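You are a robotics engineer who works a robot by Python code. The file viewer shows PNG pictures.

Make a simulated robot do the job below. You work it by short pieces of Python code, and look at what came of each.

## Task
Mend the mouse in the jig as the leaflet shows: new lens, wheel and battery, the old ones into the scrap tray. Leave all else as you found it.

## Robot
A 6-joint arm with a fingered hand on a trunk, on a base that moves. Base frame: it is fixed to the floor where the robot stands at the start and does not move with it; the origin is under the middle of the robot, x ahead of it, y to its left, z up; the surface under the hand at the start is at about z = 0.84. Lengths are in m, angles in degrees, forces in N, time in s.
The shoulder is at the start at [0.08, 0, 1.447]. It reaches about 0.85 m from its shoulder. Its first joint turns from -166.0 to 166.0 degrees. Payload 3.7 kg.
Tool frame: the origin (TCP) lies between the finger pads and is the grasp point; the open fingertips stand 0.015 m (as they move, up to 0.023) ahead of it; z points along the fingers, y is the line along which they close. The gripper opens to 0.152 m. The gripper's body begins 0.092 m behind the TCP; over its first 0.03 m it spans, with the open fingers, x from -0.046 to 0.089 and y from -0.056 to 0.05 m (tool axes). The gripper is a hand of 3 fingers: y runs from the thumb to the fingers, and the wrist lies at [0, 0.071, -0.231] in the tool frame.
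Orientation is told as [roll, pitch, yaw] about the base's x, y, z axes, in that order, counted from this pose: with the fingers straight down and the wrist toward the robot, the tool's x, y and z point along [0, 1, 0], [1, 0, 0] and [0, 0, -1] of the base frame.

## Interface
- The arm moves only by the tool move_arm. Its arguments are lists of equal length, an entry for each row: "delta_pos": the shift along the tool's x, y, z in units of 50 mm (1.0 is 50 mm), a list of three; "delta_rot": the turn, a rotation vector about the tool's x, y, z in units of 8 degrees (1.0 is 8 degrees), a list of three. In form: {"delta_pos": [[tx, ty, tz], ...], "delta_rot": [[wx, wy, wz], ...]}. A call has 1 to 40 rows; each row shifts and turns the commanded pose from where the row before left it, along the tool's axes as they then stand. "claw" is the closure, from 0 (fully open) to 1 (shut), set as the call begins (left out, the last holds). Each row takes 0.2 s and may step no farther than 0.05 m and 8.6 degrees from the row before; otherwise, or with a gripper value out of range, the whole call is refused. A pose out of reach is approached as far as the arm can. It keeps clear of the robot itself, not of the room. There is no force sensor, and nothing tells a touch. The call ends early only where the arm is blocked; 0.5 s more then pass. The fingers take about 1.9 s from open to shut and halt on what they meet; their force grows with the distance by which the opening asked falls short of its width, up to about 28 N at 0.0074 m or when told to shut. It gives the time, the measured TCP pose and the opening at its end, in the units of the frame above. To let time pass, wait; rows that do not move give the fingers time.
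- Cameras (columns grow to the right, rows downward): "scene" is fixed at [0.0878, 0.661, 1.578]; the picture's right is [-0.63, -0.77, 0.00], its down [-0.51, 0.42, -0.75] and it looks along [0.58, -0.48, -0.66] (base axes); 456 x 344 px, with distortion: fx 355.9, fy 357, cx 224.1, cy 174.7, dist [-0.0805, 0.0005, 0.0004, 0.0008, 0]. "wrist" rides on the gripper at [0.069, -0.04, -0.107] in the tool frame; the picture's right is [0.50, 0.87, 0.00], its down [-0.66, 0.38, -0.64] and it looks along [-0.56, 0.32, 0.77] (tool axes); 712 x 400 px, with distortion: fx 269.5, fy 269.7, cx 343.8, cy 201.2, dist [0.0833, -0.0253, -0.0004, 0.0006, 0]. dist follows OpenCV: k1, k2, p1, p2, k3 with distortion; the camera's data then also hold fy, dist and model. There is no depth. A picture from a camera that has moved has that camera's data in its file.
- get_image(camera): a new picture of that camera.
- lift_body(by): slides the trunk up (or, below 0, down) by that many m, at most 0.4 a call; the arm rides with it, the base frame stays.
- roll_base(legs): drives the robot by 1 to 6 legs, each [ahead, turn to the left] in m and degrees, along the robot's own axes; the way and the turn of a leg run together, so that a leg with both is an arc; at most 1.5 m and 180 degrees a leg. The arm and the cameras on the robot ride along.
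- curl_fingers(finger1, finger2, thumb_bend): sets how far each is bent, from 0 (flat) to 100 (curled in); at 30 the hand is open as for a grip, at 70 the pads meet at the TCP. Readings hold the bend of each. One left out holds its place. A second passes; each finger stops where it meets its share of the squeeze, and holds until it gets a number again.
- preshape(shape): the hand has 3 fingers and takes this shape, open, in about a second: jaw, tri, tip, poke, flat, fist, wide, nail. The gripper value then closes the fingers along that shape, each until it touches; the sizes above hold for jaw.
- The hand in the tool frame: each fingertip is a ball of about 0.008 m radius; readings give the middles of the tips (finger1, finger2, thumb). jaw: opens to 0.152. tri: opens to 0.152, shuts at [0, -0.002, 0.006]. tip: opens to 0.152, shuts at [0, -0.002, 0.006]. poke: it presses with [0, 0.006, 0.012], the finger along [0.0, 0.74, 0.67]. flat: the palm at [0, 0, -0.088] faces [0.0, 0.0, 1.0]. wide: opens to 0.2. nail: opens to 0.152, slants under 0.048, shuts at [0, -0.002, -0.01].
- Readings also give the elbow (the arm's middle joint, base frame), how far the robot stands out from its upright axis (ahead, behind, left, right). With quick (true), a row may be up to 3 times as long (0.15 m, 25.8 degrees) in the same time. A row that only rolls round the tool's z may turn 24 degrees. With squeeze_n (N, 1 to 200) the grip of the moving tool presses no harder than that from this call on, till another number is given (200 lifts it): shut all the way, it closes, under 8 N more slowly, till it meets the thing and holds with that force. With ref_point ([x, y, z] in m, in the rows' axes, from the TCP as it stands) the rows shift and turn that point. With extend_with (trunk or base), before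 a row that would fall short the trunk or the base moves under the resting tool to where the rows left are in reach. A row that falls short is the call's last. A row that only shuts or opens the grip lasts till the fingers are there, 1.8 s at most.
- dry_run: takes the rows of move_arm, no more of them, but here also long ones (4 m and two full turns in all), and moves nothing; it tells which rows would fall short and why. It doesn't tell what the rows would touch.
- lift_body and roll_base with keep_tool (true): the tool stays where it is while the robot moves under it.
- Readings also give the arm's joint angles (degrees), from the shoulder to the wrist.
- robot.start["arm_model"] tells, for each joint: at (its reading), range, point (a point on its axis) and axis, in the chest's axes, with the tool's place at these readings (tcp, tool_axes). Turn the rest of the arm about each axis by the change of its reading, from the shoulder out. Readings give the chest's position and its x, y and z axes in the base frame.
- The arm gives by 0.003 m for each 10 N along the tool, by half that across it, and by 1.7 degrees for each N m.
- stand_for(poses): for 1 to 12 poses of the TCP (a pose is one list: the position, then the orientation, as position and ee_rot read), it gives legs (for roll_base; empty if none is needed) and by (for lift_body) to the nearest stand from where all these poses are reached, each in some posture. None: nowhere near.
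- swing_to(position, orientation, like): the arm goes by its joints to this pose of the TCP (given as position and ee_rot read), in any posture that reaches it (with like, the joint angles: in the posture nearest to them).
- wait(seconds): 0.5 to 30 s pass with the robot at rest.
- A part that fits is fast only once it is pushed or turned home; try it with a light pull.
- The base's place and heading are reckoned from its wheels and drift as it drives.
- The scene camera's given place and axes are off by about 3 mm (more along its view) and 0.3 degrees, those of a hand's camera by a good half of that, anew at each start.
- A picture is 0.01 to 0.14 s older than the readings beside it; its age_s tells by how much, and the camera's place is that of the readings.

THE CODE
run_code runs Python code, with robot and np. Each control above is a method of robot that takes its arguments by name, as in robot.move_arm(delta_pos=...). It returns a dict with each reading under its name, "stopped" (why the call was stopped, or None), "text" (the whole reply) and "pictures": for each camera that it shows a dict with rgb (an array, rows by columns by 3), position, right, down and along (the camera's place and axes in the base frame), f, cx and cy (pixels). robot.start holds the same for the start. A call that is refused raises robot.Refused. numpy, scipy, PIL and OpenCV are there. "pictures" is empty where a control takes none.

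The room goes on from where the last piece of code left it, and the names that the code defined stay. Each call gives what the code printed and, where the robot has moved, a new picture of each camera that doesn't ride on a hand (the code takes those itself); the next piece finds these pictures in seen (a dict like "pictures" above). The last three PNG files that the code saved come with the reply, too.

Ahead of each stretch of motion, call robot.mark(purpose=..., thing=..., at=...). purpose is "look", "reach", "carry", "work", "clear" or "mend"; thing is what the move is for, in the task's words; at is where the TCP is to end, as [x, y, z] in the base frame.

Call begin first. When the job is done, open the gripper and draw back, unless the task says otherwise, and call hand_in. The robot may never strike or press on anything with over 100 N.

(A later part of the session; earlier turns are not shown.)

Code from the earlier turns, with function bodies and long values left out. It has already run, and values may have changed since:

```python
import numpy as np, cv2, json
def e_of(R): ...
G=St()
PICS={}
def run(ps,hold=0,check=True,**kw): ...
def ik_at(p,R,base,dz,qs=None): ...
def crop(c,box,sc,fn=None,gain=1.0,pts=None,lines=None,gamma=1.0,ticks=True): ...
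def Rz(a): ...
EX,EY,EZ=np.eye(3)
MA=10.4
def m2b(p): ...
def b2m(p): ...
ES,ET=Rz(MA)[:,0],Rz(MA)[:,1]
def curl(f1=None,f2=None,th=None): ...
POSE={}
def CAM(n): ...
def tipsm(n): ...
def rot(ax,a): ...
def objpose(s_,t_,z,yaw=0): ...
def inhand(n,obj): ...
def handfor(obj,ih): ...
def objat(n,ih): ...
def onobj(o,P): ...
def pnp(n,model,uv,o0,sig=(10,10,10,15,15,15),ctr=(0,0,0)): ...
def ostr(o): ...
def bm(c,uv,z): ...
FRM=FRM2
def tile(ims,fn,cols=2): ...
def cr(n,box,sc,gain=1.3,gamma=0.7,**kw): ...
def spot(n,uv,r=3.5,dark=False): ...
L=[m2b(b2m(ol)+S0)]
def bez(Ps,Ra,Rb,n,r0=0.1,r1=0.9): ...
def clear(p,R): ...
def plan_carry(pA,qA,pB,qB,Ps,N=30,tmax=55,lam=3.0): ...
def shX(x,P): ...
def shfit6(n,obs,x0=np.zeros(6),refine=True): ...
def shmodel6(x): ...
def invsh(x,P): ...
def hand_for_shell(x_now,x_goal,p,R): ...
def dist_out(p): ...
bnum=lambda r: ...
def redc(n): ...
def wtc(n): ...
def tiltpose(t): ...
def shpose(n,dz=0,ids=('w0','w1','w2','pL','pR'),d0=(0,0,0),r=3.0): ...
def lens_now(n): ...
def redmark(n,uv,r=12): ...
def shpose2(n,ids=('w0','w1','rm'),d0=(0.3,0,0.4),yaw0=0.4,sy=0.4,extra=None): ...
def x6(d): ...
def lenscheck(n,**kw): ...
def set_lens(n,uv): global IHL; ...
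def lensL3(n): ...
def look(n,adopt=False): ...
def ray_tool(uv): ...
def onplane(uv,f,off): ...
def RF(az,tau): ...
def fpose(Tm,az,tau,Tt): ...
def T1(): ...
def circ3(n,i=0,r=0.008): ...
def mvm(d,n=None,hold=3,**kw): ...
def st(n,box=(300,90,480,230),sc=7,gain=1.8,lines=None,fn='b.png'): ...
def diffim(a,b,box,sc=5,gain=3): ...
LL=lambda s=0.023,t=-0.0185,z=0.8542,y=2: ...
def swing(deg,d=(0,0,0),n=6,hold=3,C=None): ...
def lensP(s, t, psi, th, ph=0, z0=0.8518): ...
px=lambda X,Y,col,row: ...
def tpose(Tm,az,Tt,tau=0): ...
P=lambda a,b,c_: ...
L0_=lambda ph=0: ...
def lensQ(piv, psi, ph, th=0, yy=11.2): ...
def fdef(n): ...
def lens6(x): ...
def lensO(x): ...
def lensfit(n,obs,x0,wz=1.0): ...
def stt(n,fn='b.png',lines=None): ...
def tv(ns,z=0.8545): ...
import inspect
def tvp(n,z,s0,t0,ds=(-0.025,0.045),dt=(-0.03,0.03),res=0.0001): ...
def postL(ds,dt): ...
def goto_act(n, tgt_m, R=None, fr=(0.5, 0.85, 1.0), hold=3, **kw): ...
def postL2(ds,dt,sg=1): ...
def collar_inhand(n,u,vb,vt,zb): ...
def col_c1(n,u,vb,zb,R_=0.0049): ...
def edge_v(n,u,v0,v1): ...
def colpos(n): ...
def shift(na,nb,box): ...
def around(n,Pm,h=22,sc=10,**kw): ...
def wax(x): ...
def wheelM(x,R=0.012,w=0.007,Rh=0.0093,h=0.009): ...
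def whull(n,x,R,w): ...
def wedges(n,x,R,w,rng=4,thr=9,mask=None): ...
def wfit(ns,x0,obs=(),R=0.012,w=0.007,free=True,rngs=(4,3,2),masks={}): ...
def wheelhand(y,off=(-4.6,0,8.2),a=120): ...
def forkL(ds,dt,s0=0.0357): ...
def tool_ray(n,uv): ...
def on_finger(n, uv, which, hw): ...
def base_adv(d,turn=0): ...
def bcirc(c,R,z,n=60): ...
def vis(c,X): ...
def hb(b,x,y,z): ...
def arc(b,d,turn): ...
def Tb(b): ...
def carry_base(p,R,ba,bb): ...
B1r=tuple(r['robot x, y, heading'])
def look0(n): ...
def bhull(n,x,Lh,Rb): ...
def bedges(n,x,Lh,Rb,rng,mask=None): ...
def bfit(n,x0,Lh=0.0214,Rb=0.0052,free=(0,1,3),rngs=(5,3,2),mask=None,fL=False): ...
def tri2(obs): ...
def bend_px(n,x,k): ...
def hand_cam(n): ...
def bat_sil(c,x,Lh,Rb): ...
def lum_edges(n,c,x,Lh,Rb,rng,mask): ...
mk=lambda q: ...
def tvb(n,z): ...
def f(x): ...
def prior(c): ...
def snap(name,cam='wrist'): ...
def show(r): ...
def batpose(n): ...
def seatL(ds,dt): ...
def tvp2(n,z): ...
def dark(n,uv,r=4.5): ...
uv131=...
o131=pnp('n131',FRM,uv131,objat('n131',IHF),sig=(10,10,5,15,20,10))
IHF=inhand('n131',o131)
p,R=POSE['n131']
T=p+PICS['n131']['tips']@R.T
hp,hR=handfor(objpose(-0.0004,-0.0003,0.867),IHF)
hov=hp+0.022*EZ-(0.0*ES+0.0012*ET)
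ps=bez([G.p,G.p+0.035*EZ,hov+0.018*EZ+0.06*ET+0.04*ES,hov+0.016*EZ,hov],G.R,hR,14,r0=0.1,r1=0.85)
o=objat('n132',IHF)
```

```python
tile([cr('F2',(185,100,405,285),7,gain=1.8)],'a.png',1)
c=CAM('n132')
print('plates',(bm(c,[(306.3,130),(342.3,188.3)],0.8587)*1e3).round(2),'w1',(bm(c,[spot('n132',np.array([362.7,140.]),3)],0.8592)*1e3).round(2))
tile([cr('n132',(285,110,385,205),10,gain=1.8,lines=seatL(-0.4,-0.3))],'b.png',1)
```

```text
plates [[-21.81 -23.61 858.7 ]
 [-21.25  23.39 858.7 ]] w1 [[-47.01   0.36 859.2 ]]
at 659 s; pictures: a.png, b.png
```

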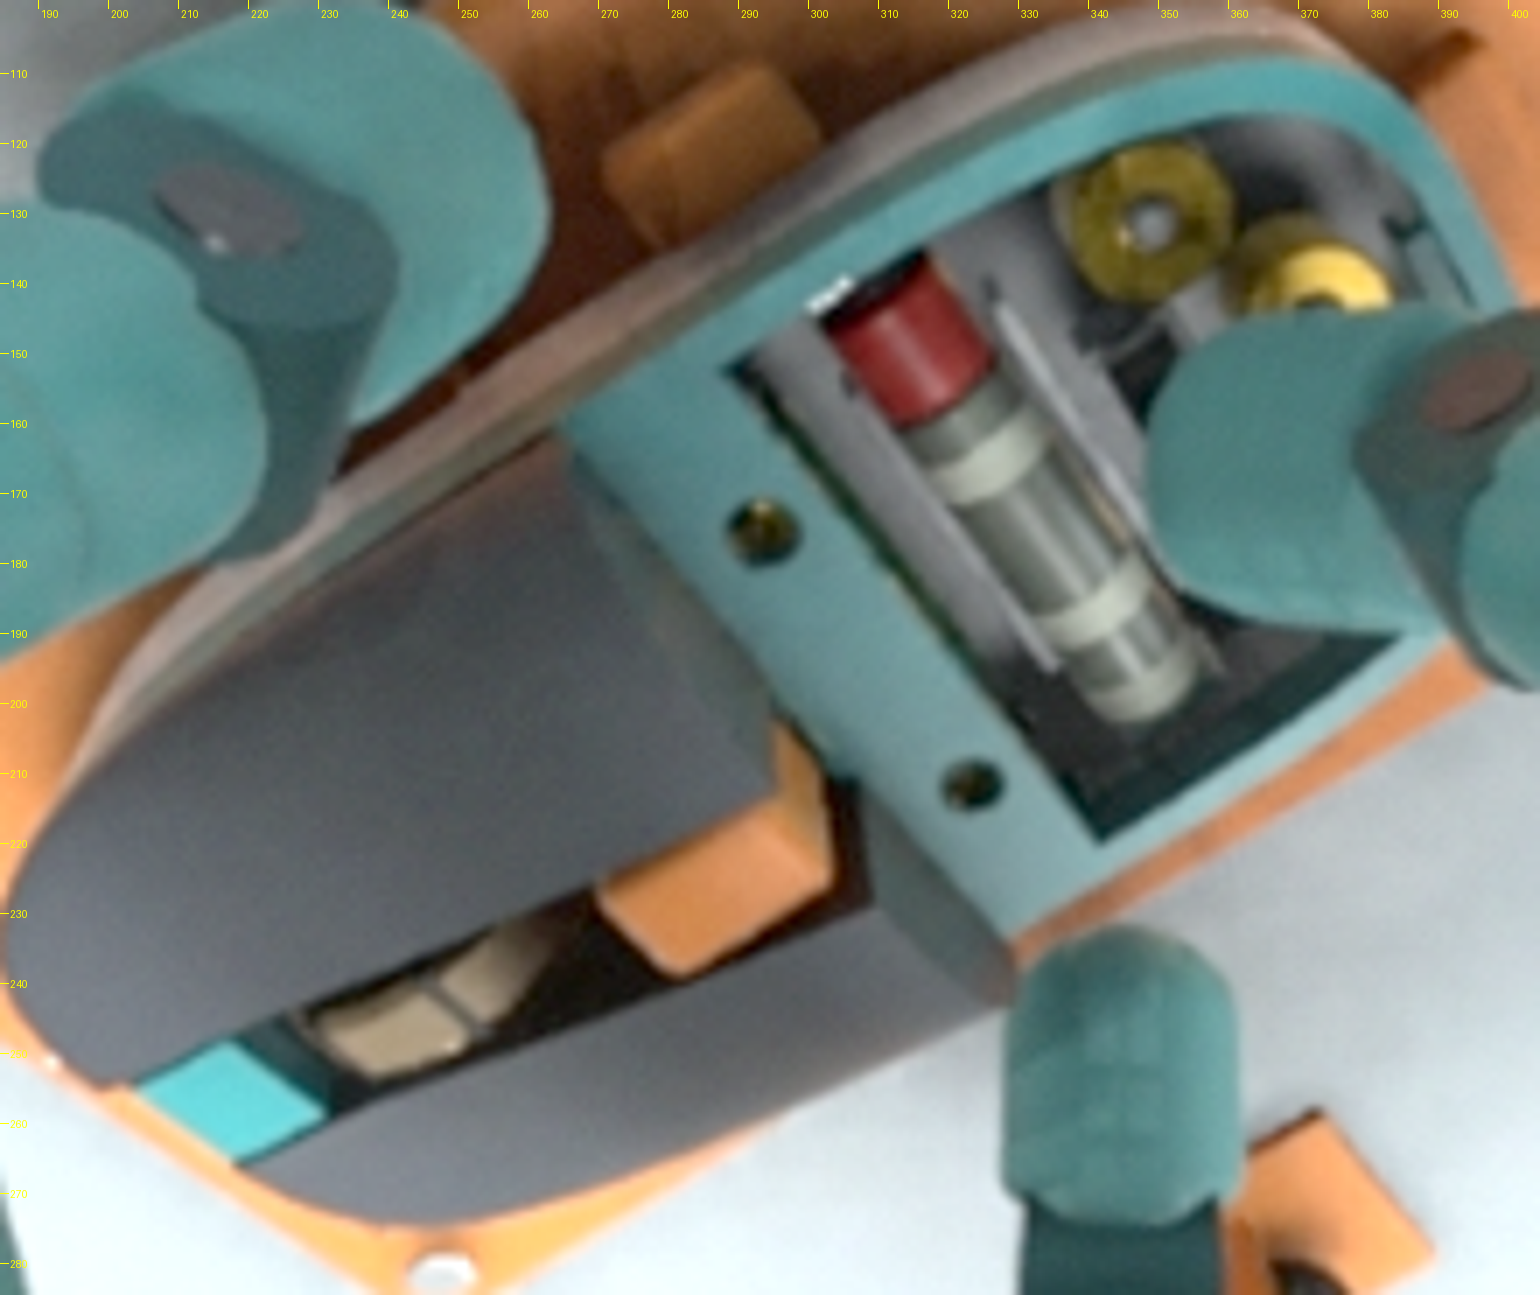

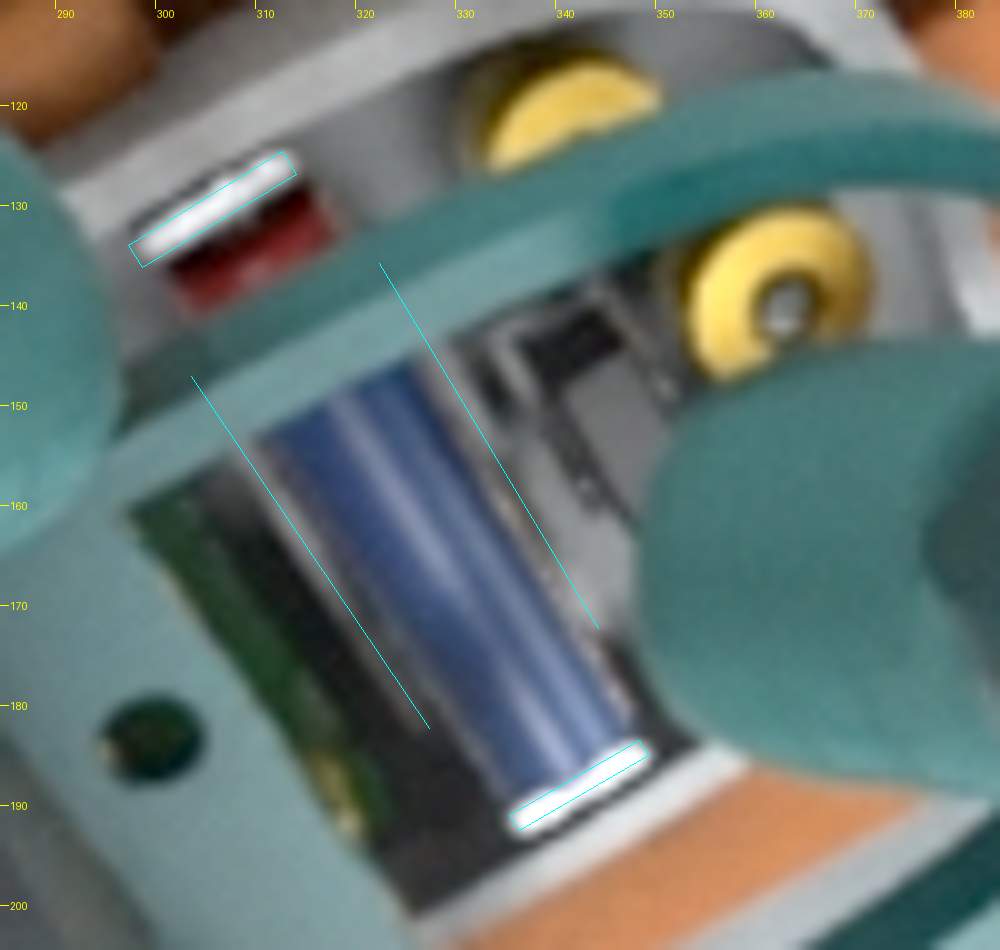

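```python
for n in ('n126','n127'):
    x=shpose2(n,ids=('w0','w1','pR','pL'),d0=(-0.4,-0.2,0),yaw0=0,sy=3)
uvF2={'hR':dark('F2',(293.7,175.4)),'hL':dark('F2',(323.4,211.5),3.8),'cR':(288,152),'cL':(341.7,220.2),'dFR':(269.6,227),'dFL':(281.5,239.4),'nRR':(217.7,248),'nRL':(231.5,258.5),'nFR':(203.5,255),'nFL':(217.7,265.6)}
oF2=pnp('F2',FRM,uvF2,objpose(0,0,0.867),sig=(10,10,5,15,20,10))
print('w0 F2',(bm(CAM('F2'),[spot('F2',np.array([348.8,131.8]),3)],0.8592)*1e3).round(2))
for n in ('F0','F1'):
    try: shpose2(n,ids=('w0','w1','w2'),d0=(0,0,0),yaw0=0,sy=3)
    except Exception as e: print(e)
uv132={k:np.array(v)+d_ for k,v,d_ in [(k,uv131[k],{'h':(0.05,0.1),'c':(0.05,0.15),'d':(-0.3,-0.2),'n':(0.1,-1.0)}[k[0]]) for k in uv131]}
uv132['hR']=dark('n132',uv131['hR']);o132=pnp('n132',FRM,uv132,objat('n132',IHF),sig=(10,10,5,15,20,10))
```

```text
n126 shell [-0.36 -0.4  -0.3 ] res [[-0.0, 0.0], [0.1, 0.0], [-0.3, -0.1], [0.2, 0.1]]
n127 shell [-0.8  -0.74 -0.49] res [[0.0, 0.1], [-0.1, -0.1], [-0.1, -0.6], [0.2, 1.1]]
pnp F2 res px 0.7200000000000001 sd [0.2  0.26 0.47 0.51 0.32 0.17] pose [0.0002 0.0003 0.8664] [ 0.59 -0.22  0.22]
w0 F2 [[-39.81 -13.7  859.2 ]]
F0 shell [ 0.19  0.2  -0.72] res [[-0.4, -0.1], [0.1, -0.1], [0.2, 0.2]]
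F1 shell [ 0.34  0.38 -0.18] res [[-0.1, -0.0], [0.2, -0.1], [-0.0, 0.2]]
pnp n132 res px 0.7200000000000001 sd [0.2  0.36 0.51 0.55 0.35 0.21] pose [-0.0015  0.0001  0.8879] [-0.03  0.   -0.02]
at 659 s; pictures: none, as the robot has not moved
```

```python
IHF=inhand('n132',o132)
def about_pt(C,Rd,d):  # command: turn by Rd about C, then shift by d
    return C+Rd@(G.p-C)+d,Rd@G.R
C_=o132[0]+(G.p-POSE['n132'][0]);Rd=rot(ES,0.5)@rot(EZ,0.1)
p1,R1=about_pt(C_,Rd,(0.95*ES-0.55*ET)*1e-3)
run([(p1-0.004*EZ,R1),(p1-0.009*EZ,R1),(p1-0.013*EZ,R1),(p1-0.015*EZ,R1)],hold=3)
def frame_track(n,nref,uvref,oref):
    sh={'h':shift(nref,n,(283,186,300,196)),'d':shift(nref,n,(274,228,312,249)),'n':shift(nref,n,(204,252,232,268))}
    uv={k:np.array(v)+np.array(sh[k[0] if k[0] in 'dn' else 'd'][:2]) for k,v in uvref.items()}
    uv['hR']=dark(n,uvref['hR']);uv['hL']=dark(n,uvref['hL'],3.8);dh=(uv['hR']-uvref['hR']+uv['hL']-uvref['hL'])/2
    for k in ('cR','cL'):uv[k]=np.array(uvref[k])+dh
    print('shifts',{k:np.round(v,2).tolist() for k,v in sh.items()},dh.round(2))
    return pnp(n,FRM,uv,objat(n,inhand(nref,oref)),sig=(10,10,5,15,20,10)),uv
c=look('n133');o133,uv133=frame_track('n133','n132',uv132,o132)
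crop(CAM('n133'),(180,90,420,290),6,'a.png',gain=1.6,gamma=0.7,lines=seatL(-0.5,-0.45))
```

```text
t 660.1 m [-24.3  -6.9 883.4] rot [ 10.7 -11.9 122.8] w 0.0271 q [67.9, -0.5, 0.0, 101.2, -15.8, -75.6, -168.7] chest 1.4474 stopped None
  err mm (s,t,z) [-0.3  1.  -0.3] deg [ 0.17 -0.46 -0.13] tips r [10.5 43.9 36.1] z [6.  8.1 5.7] bend [69.0, 51.0, 55.0]
n133 {'jRR': array([ 0.8, -3.2]), 'r1': array([-0. , -1.3])}
 located n133 corr [ 0.6  1.1  0.2  0.7 -0.5  0.3] cost 4.2 mouse frame [-0.0244 -0.0059  0.8829] rot [ 10.62 -11.99 122.92] off G [-0.8  1.9 -0.9]
shifts {'h': [0.12, 0.0, 0.99], 'd': [0.12, -0.12, 0.97], 'n': [0.0, 0.0, 0.98]} [-0.19  0.15]
pnp n133 res px 0.7200000000000001 sd [0.2  0.35 0.49 0.57 0.35 0.21] pose [0.0004 0.0004 0.8727] [ 1.07 -0.06 -0.14]
at 660 s; pictures: scene, a.png
```

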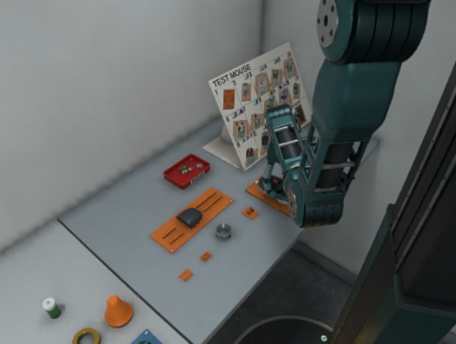

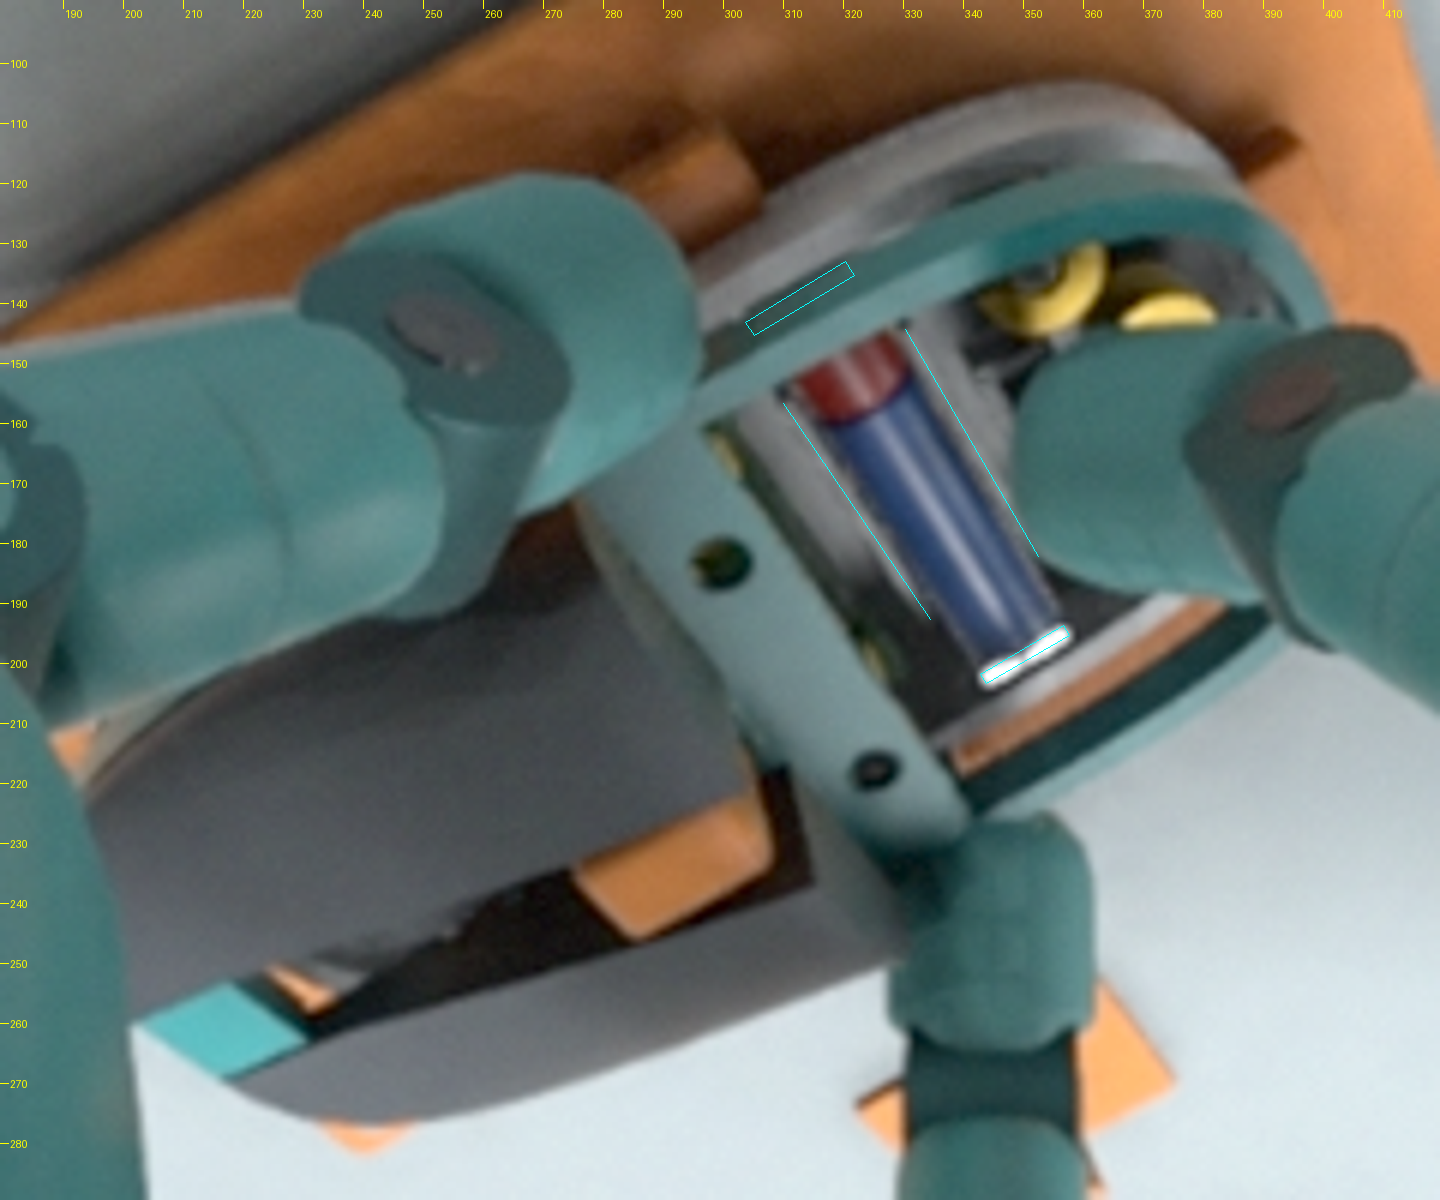

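```python
run([(P(-0.75,-0.7,-0.3),G.R),(P(-0.75,-0.7,-1.5),G.R),(P(-0.75,-0.7,-3),G.R),(P(-0.75,-0.7,-4.3),G.R)],hold=3)
c=look('n134');o134,uv134=frame_track('n134','n133',uv133,o133)
crop(CAM('n134'),(180,90,420,290),6,'a.png',gain=1.6,gamma=0.7,lines=seatL(-0.3,-0.3))
```

```text
t 661.6 m [-25.7  -7.8 878.5] rot [ 10.7 -11.9 122.9] w 0.0271 q [68.1, -0.6, 0.0, 100.4, -15.7, -74.7, -168.7] chest 1.4474 stopped None
  err mm (s,t,z) [-1.   0.8 -0.9] deg [ 0.17 -0.46 -0.03] tips r [10.5 43.9 36.1] z [6.  8.1 5.7] bend [69.0, 51.0, 55.0]
n134 {'jRR': array([ 0.5, -4.4]), 'r1': array([-0.4, -1.6])}
 located n134 corr [ 0.5  1.6  0.3  0.8 -0.5  0.4] cost 6.3 mouse frame [-0.0251 -0.0067  0.8787] rot [ 10.56 -11.97 122.94] off G [-0.7  1.8 -0.8]
shifts {'h': [0.0, 0.12, 0.99], 'd': [0.12, 0.12, 1.0], 'n': [0.38, 0.25, 0.87]} [0.   0.01]
pnp n134 res px 0.76 sd [0.2  0.36 0.5  0.58 0.35 0.21] pose [-0.0002 -0.0002  0.8685] [ 1.14 -0.22  0.02]
at 662 s; pictures: scene, a.png
```

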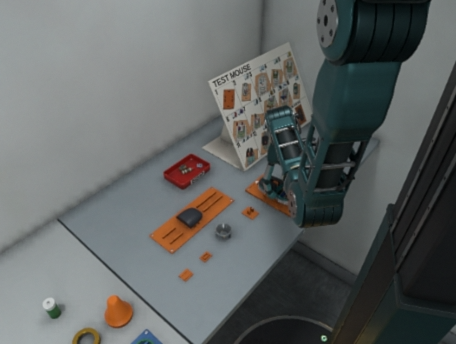

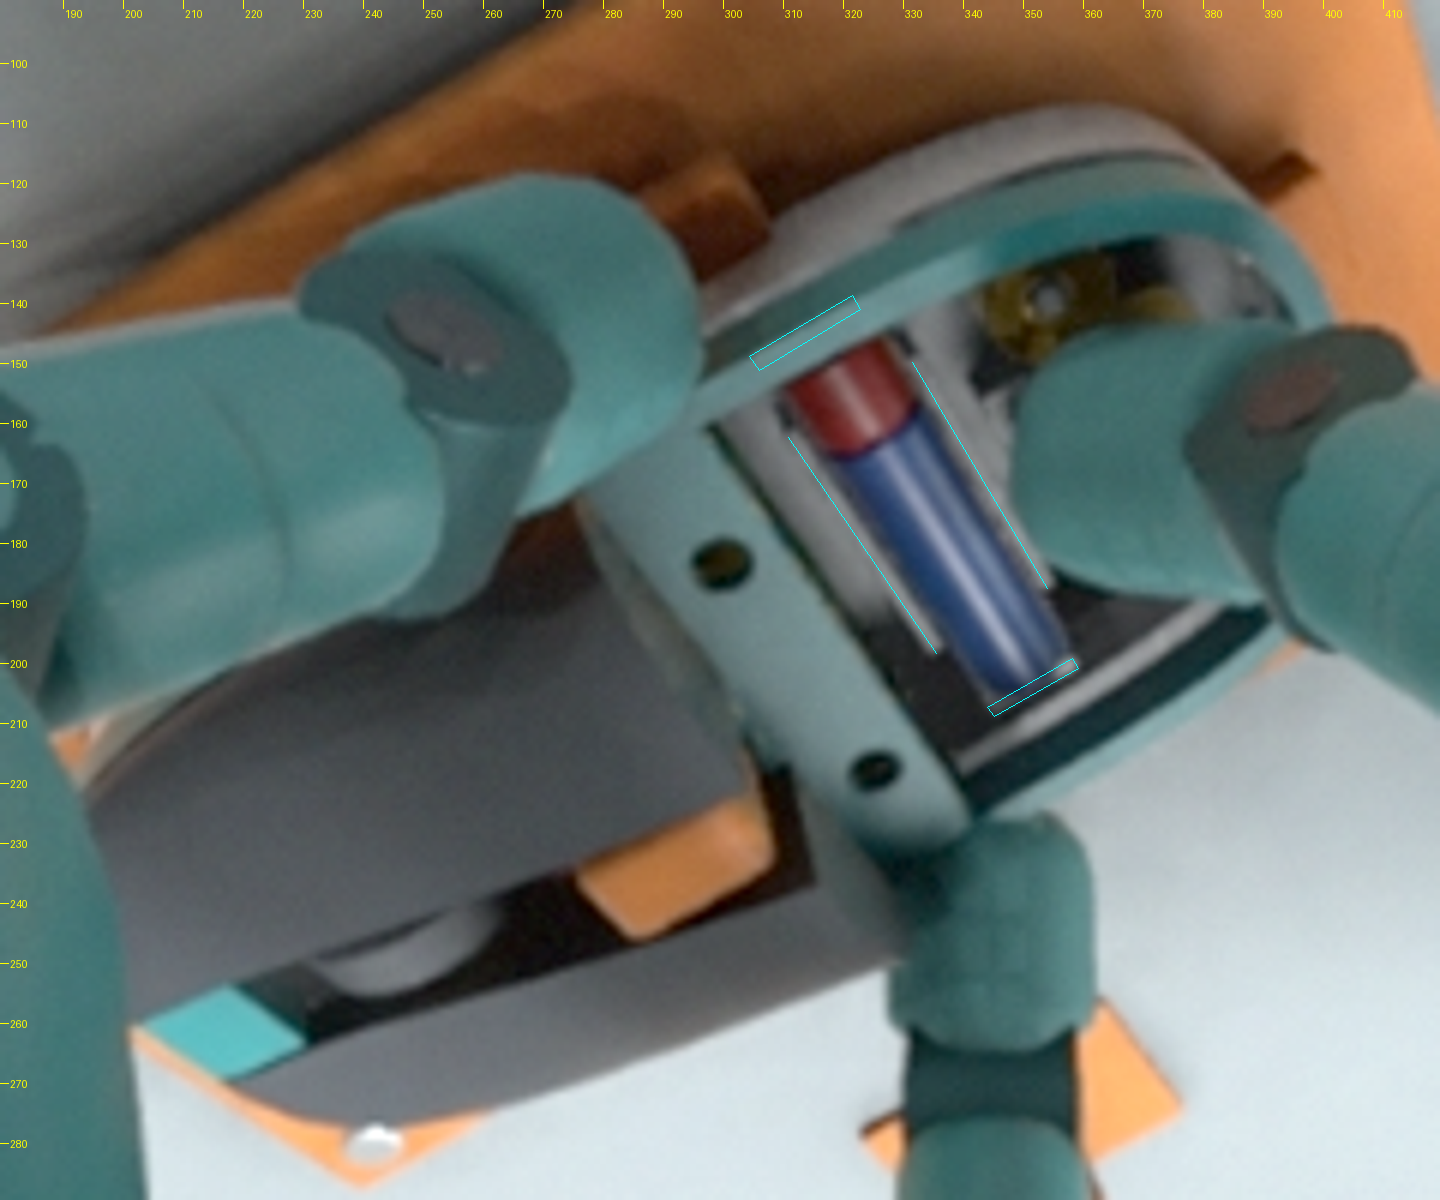

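```python
robot.mark(purpose='work',thing='frame',at=list(P(0,0,-2.5)))
C_=o134[0]+(G.p-POSE['n134'][0]);p1,R1=about_pt(C_,rot(ES,-0.5),0*ES)
run([(p1-k*1e-3*EZ,R1) for k in (1.2,2.4,3.6,4.8,6.0)],hold=3)
c=look('n135');o135,uv135=frame_track('n135','n134',uv134,o134)
crop(CAM('n135'),(180,90,420,290),6,'a.png',gain=1.6,gamma=0.7,lines=seatL(-0.3,-0.3));print((tipsm('n135')*1e3).round(1))
```

```text
t 663.7 m [-25.5  -7.  875.1] rot [ 11.2 -11.5 122.8] w 0.0261 q [67.6, -0.8, 0.0, 99.9, -16.6, -73.7, -168.0] chest 1.4481 stopped None
  err mm (s,t,z) [-0.8  1.5  1.6] deg [ 0.07 -0.27 -0.02] tips r [10.1 43.8 34.6] z [4.2 9.5 5. ] bend [70.0, 51.0, 54.0]
n135 {'jRR': array([ 0.5, -2.9]), 'r1': array([ 0.1, -1.7])}
 located n135 corr [ 0.6  0.9  0.5  0.9 -0.6  0.1] cost 4.2 mouse frame [-0.0254 -0.0064  0.8761] rot [ 11.11 -11.5  122.85] off G [-1.1  1.9  2.6]
shifts {'h': [1.25, 4.12, 0.94], 'd': [2.62, 4.5, 0.98], 'n': [1.5, 5.62, 0.99]} [1.29 2.94]
pnp n135 res px 1.52 sd [0.23 0.43 0.52 0.77 0.35 0.24] pose [-0.0005  0.001   0.8675] [-0.67 -1.32  0.4 ]
[[-36.2  -7.3 874.7]
 [ -8.8  33.4 864.1]
 [ -8.1 -34.4 864.3]]
at 664 s; pictures: scene, a.png
```

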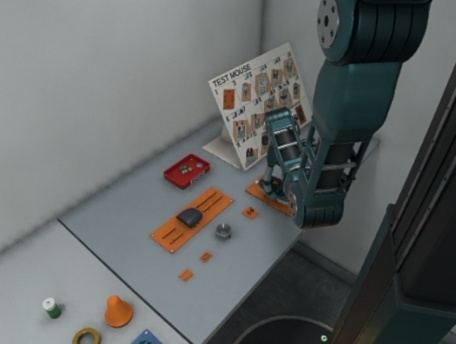

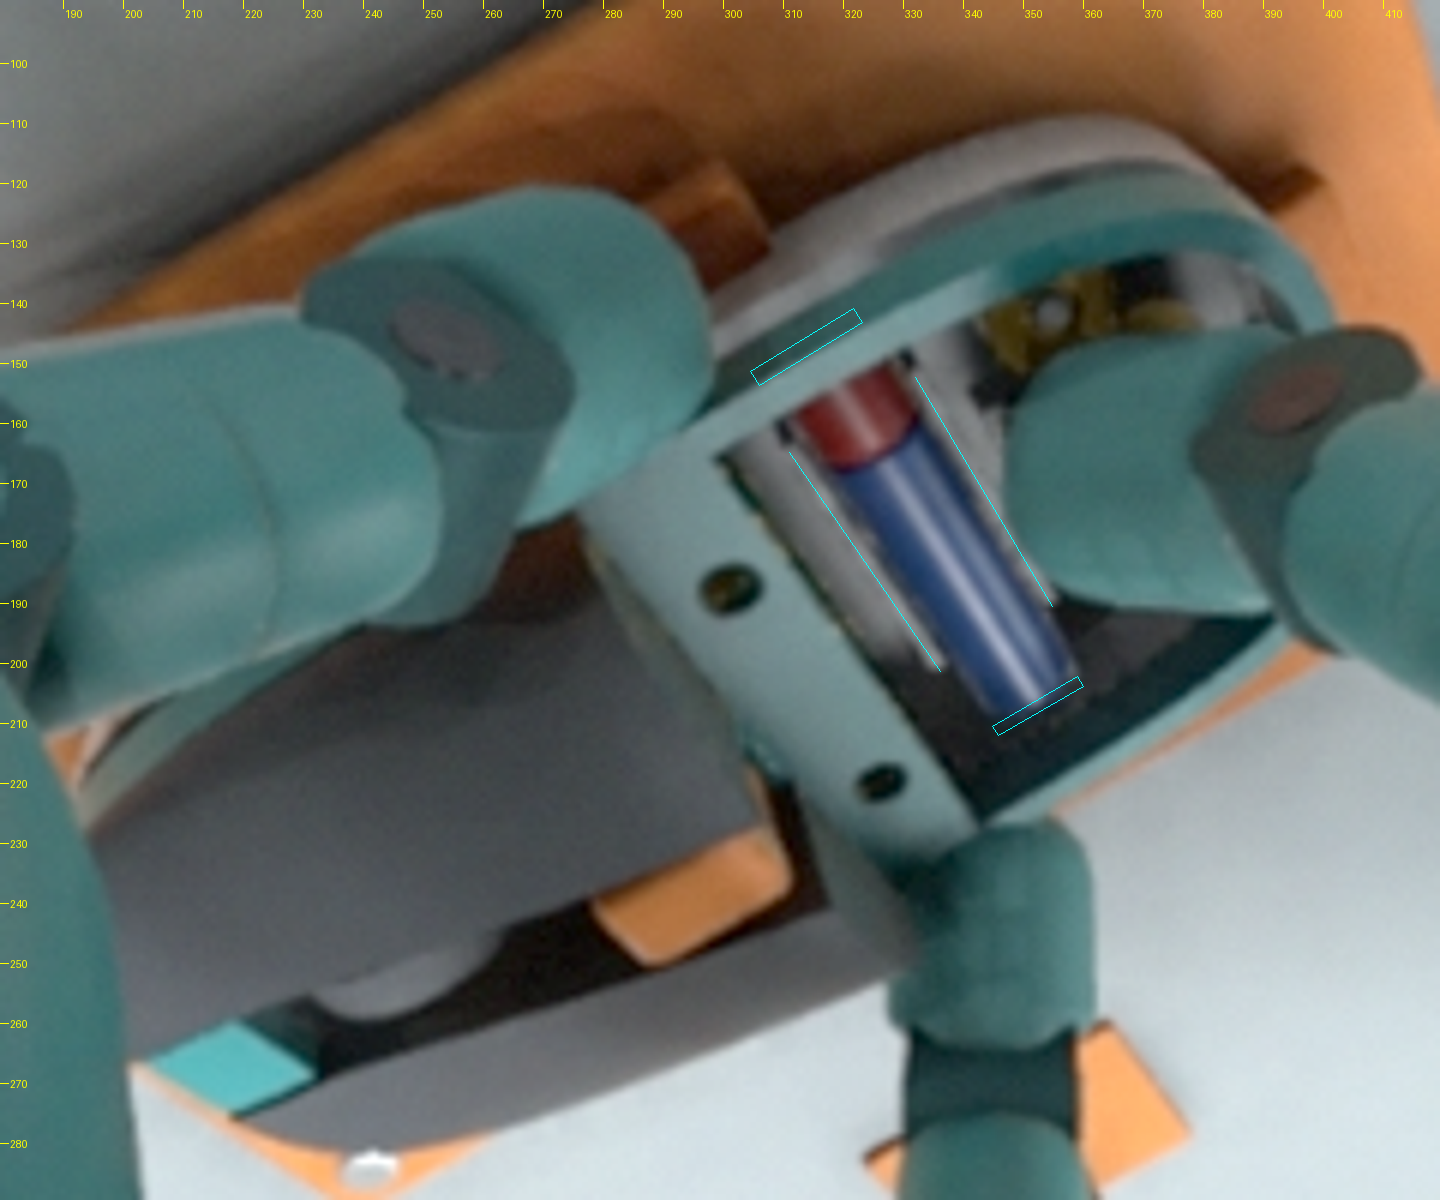

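```python
tile([cr('n135',(195,145,355,295),8,gain=1.8)],'a.png',1)
tile([cr(n,b_,7,gain=2.2) for n,b_ in (('n135',(290,100,410,175)),('F6',(280,95,400,170)),('n134',(290,100,410,175)),('F2',(280,95,400,170)))],'b.png',2)
```

```text
at 664 s; pictures: a.png, b.png
```

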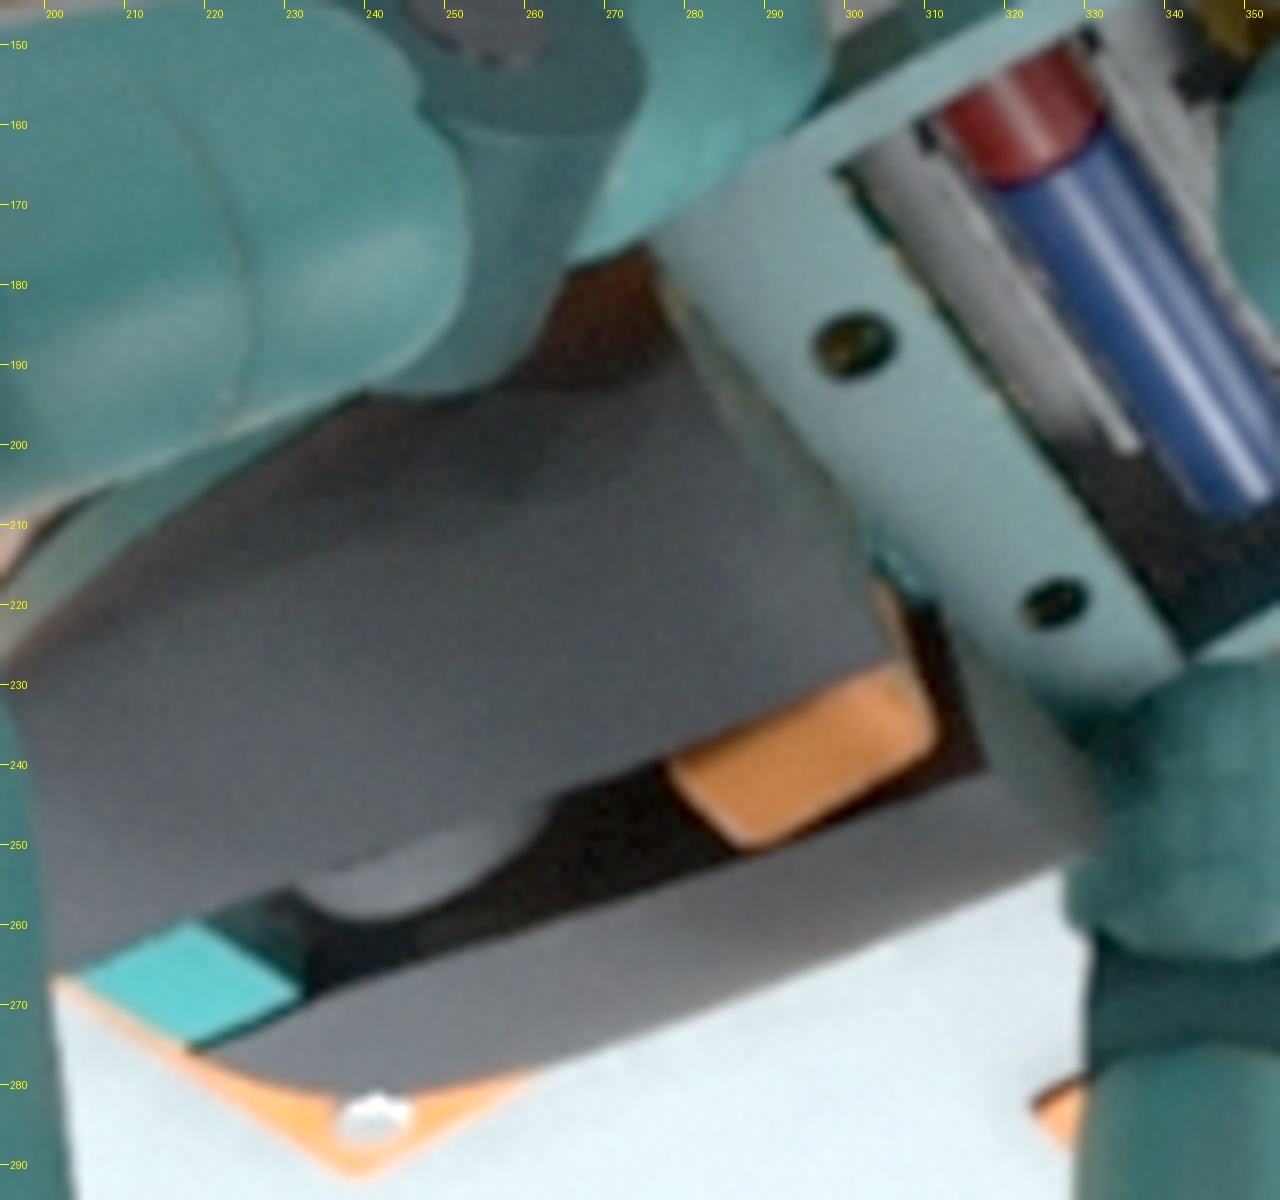

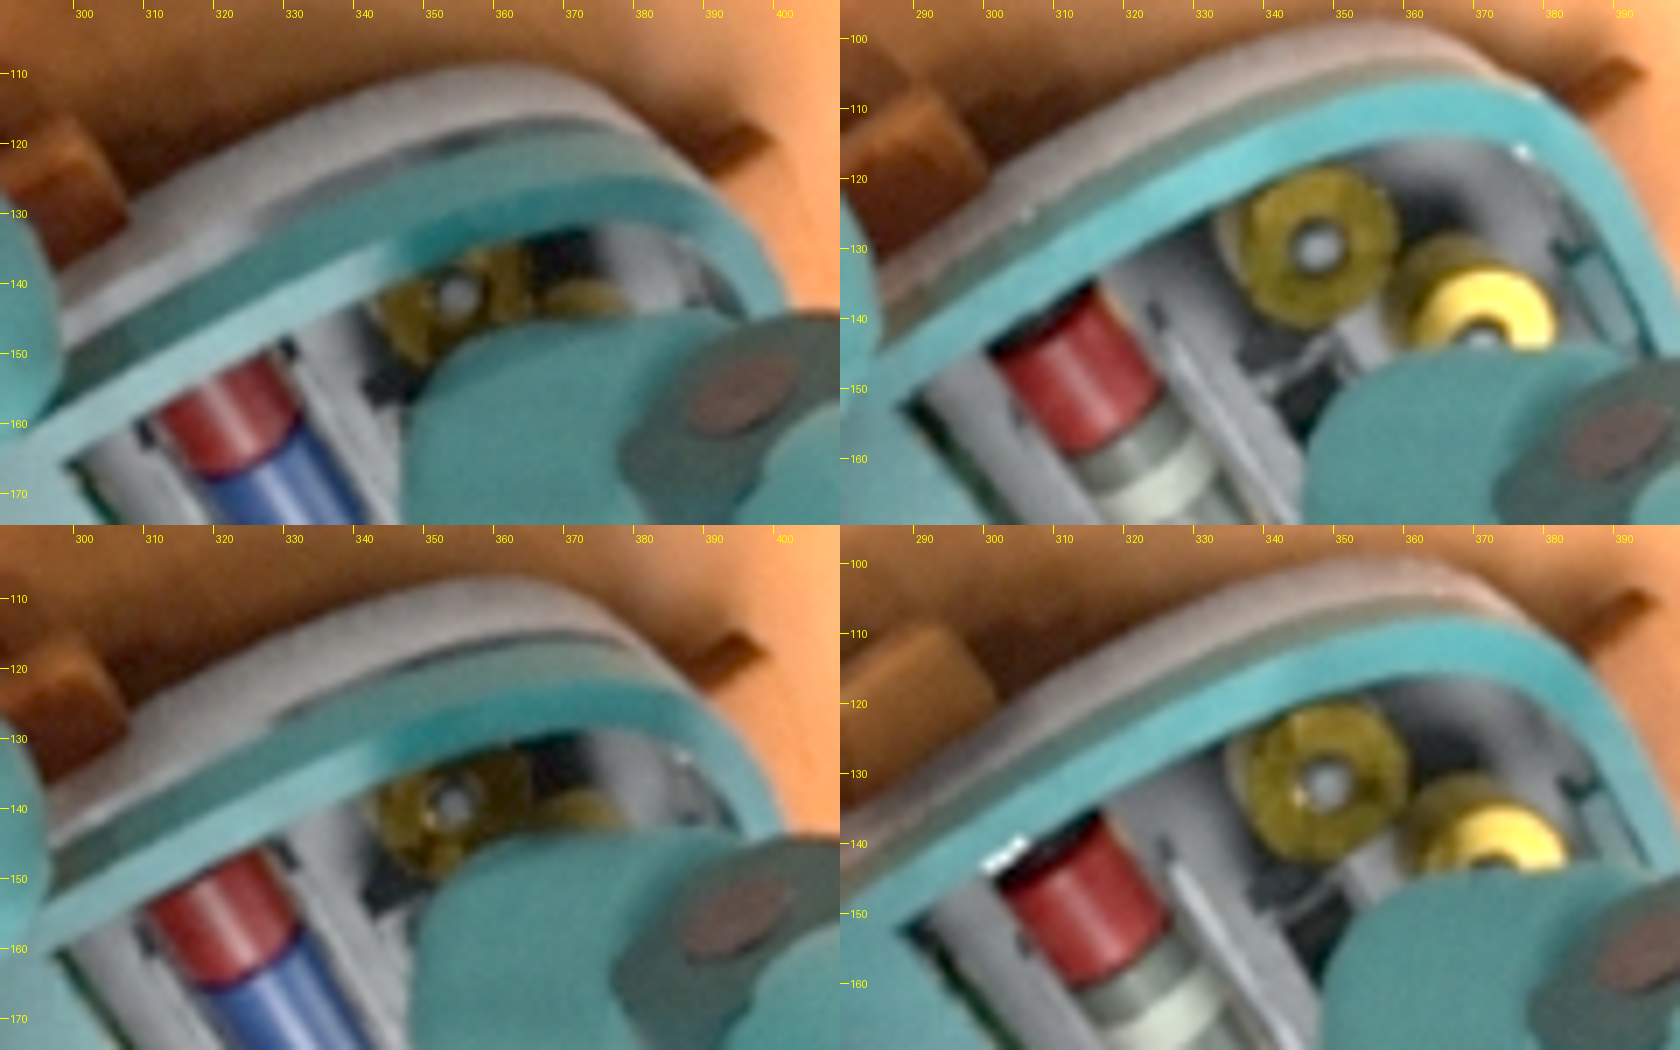

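```python
uv135={'hR':dark('n135',(301.2,187.6)),'hL':dark('n135',(326.4,219.8),3.8),'cR':(298.6,166),'cL':(342.6,227.3),'dFR':(277.7,239.8),'dFL':(287.8,251.2),'nRR':(218.3,259.3),'nRL':(232.4,268.4),'nFR':(204.2,266.2),'nFL':(217.6,275.6)}
o135=pnp('n135',FRM,uv135,o135,sig=(10,10,5,15,20,10))
OUT=b2m(L[0]);print(len(L),OUT.shape,OUT[:,2].min(),OUT[:,2].max(),OUT[:,0].min(),OUT[:,0].max(),OUT[:,1].max())
def frameL(o):
    X=OUT.copy();X[:,2]=0;Xi=X*np.array([(0.0595-0.0035)/0.0595,(0.029-0.0035)/0.029,0])
    return [(onobj(o,X),'red'),(onobj(o,Xi),'red'),(onobj(o,X-[0,0,0.007]),'orange')]
def shellL(ds,dt,yaw,zs=(0.860,0.8474)):
    out=[]
    for z in zs:
        X=OUT.copy();X[:,2]=z;X=X@Rz(yaw).T+[ds*1e-3,dt*1e-3,0];out.append((m2b(X),'cyan'))
    return out
tile([cr('n135',(185,100,410,290),4,gain=1.8,lines=frameL(o135)+shellL(-0.3,-0.3,-0.4)),cr('F2',(180,90,405,280),4,gain=1.8,lines=frameL(oF2)+shellL(0.25,0.3,-0.3))],'a.png',2)
```

```text
pnp n135 res px 0.7200000000000001 sd [0.17 0.34 0.45 0.47 0.31 0.22] pose [-0.0005  0.0009  0.8675] [-2.29 -1.38  0.09]
1 (120, 3) 0.86 0.86 -0.06048848063080241 0.0585 0.029598581879768236
at 664 s; pictures: a.png
```

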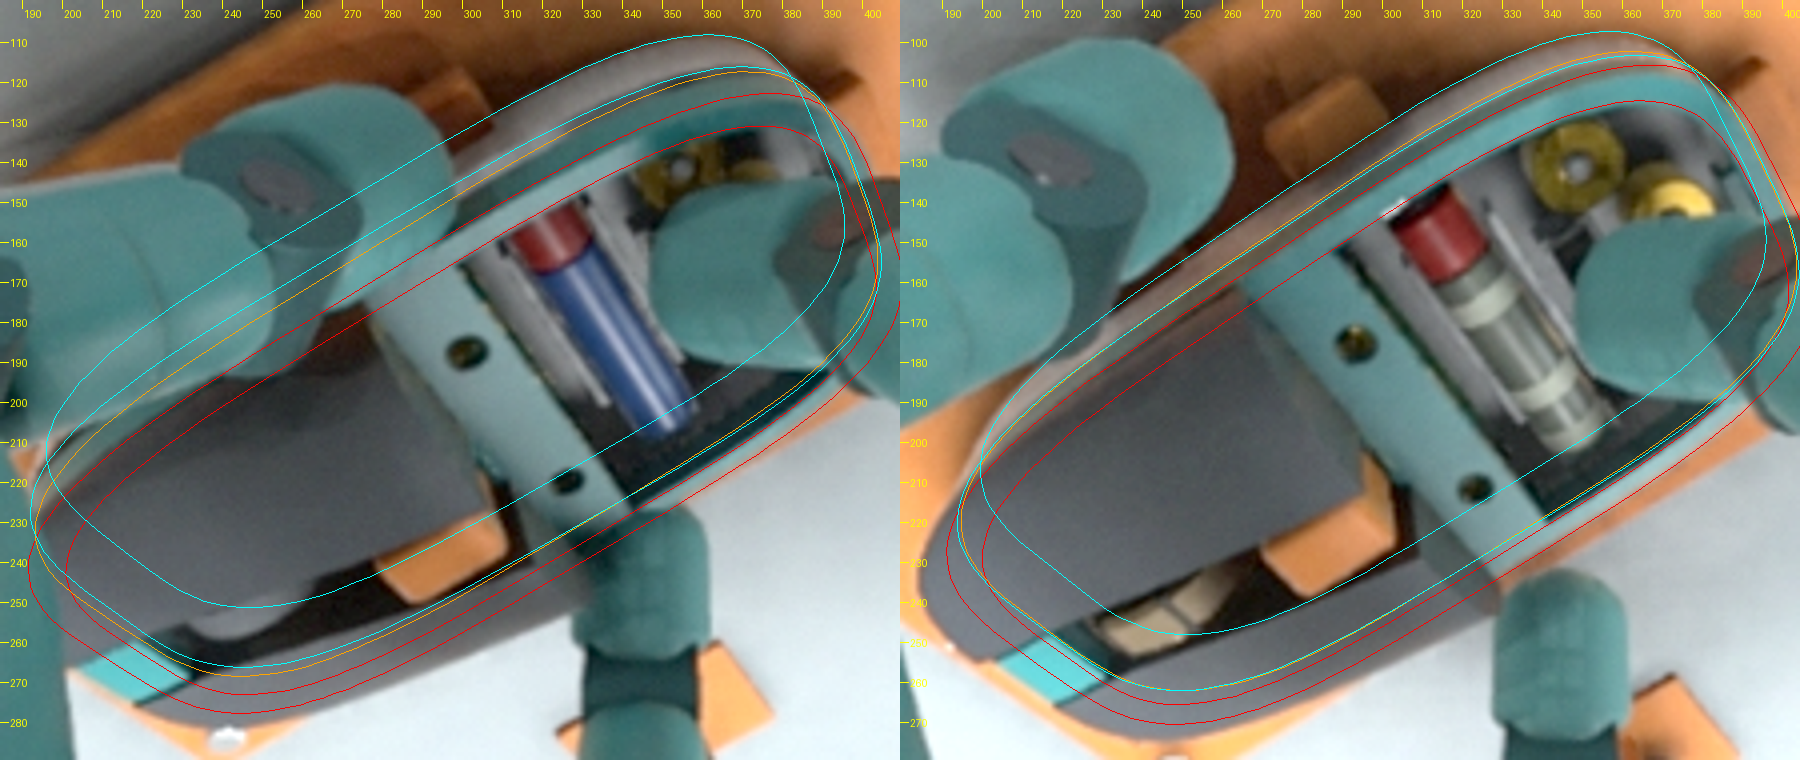

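```python
run([(P(0,0,2),G.R),(P(0,0,4.2),G.R)],hold=1)
r=curl(69.5,49.5,49)
c=look('n136');print((tipsm('n136')*1e3).round(1))
tile([cr('n136',(185,100,410,290),6,gain=1.8)],'a.png',1)
```

```text
t 665.9 m [-23.6  -5.6 876.9] rot [ 11.  -11.6 122.9] w 0.0346 q [67.7, -0.9, 0.0, 100.2, -16.1, -74.1, -168.3] chest 1.4467 stopped None
  err mm (s,t,z) [ 1.1  2.9 -0.8] deg [ 0.26 -0.38  0.04] tips r [11.9 37.9 43.1] z [5.4 8.2 5.9] bend [69.0, 54.0, 52.0]
t 667.2 m [-25.5  -8.6 876.6] rot [ 11.2 -11.5 122.8] w 0.0396 q [67.7, -0.9, 0.0, 100.1, -16.5, -73.8, -168.2] chest 1.448 stopped None
  err mm (s,t,z) [-0.8 -0.1 -1.1] deg [ 0.07 -0.27 -0.02] tips r [ 9.5 46.1 48.8] z [5.5 8.3 6.2] bend [70.0, 50.0, 49.0]
[(70.0, np.float64(0.0095), 0.0055), (50.0, np.float64(0.0461), 0.0083), (49.0, np.float64(0.0488), 0.0062)]
n136 {'jFL': array([ 0.1, -2. ]), 'jRR': array([-0.1, -3.3]), 'r1': array([-0.4, -1.4])}
 located n136 corr [ 0.4  1.1  0.6  0.2 -0.3 -0. ] cost 5.9 mouse frame [-0.0256 -0.0071  0.877 ] rot [ 11.07 -11.46 122.85] off G [-1.1  1.3 -0.7]
[[-36.1  -6.6 874.2]
 [ -7.9  34.9 866. ]
 [ -1.4 -47.  861.3]]
at 667 s; pictures: scene, a.png
```

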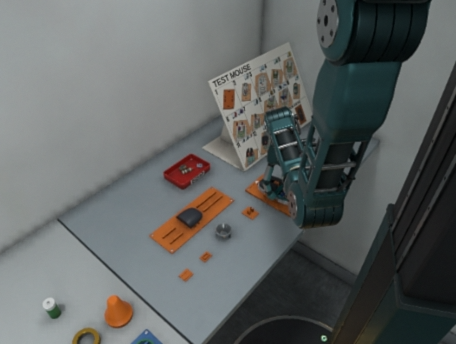

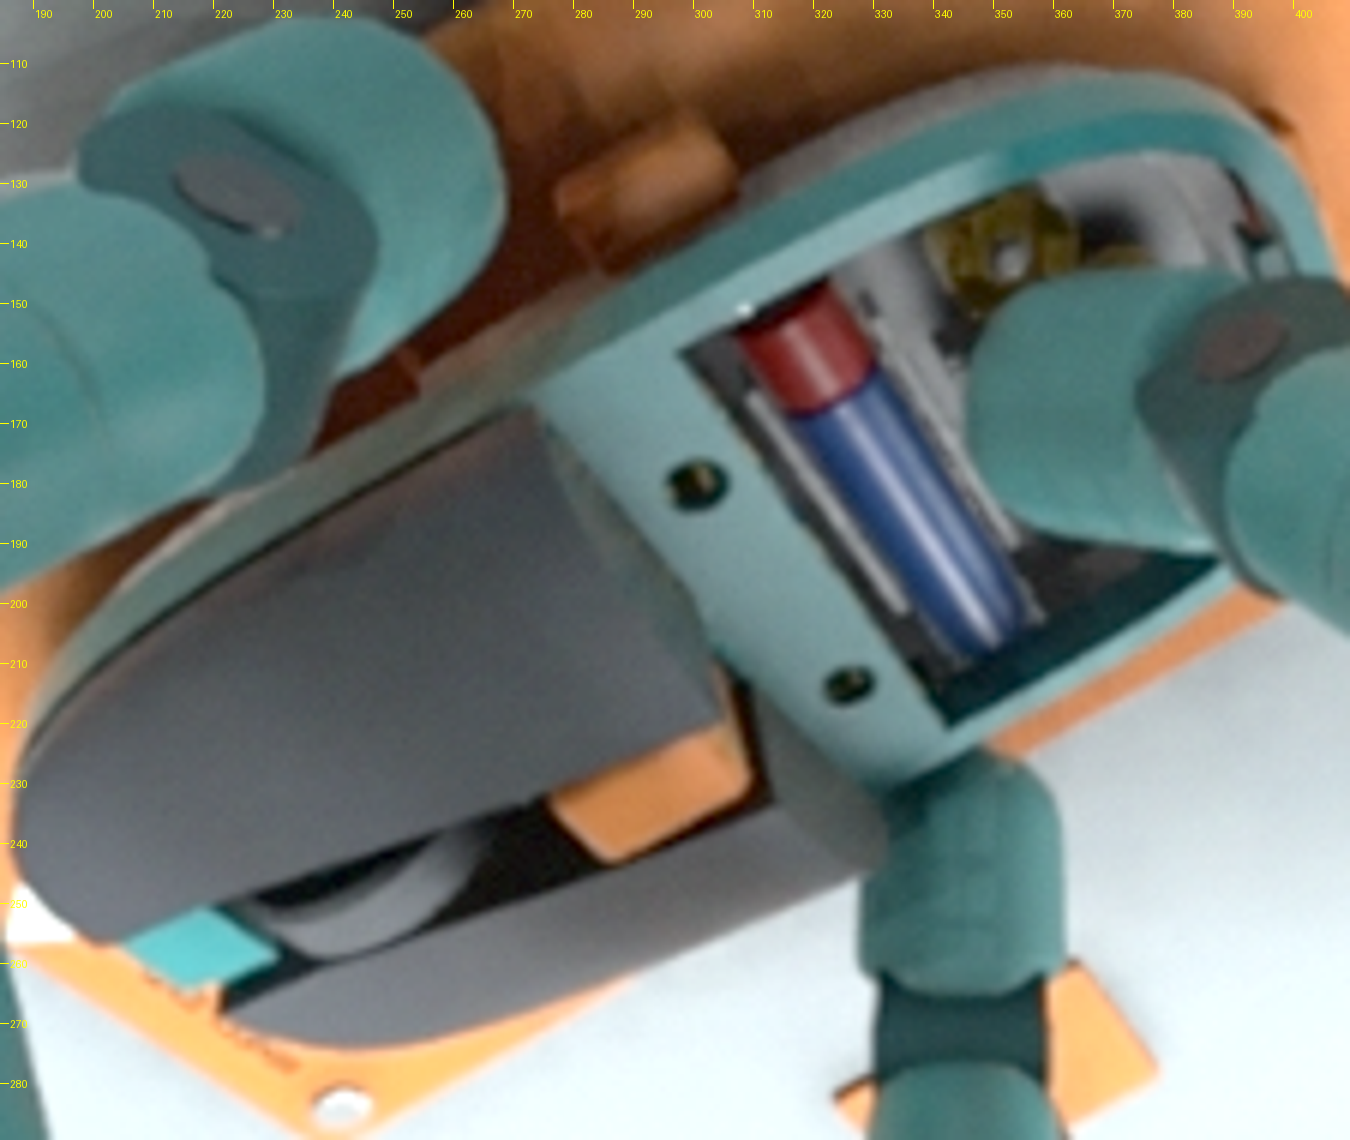

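```python
tile([cr('n136',(180,135,360,285),8,gain=2.0)],'a.png',1)
sc=robot.get_image(camera='scene')['pictures']['scene']
tile([np.array(crop(sc,(235,160,315,220),12,gain=1.3,gamma=0.8))],'b.png',1)
```

```text
at 671 s; pictures: a.png, b.png
```

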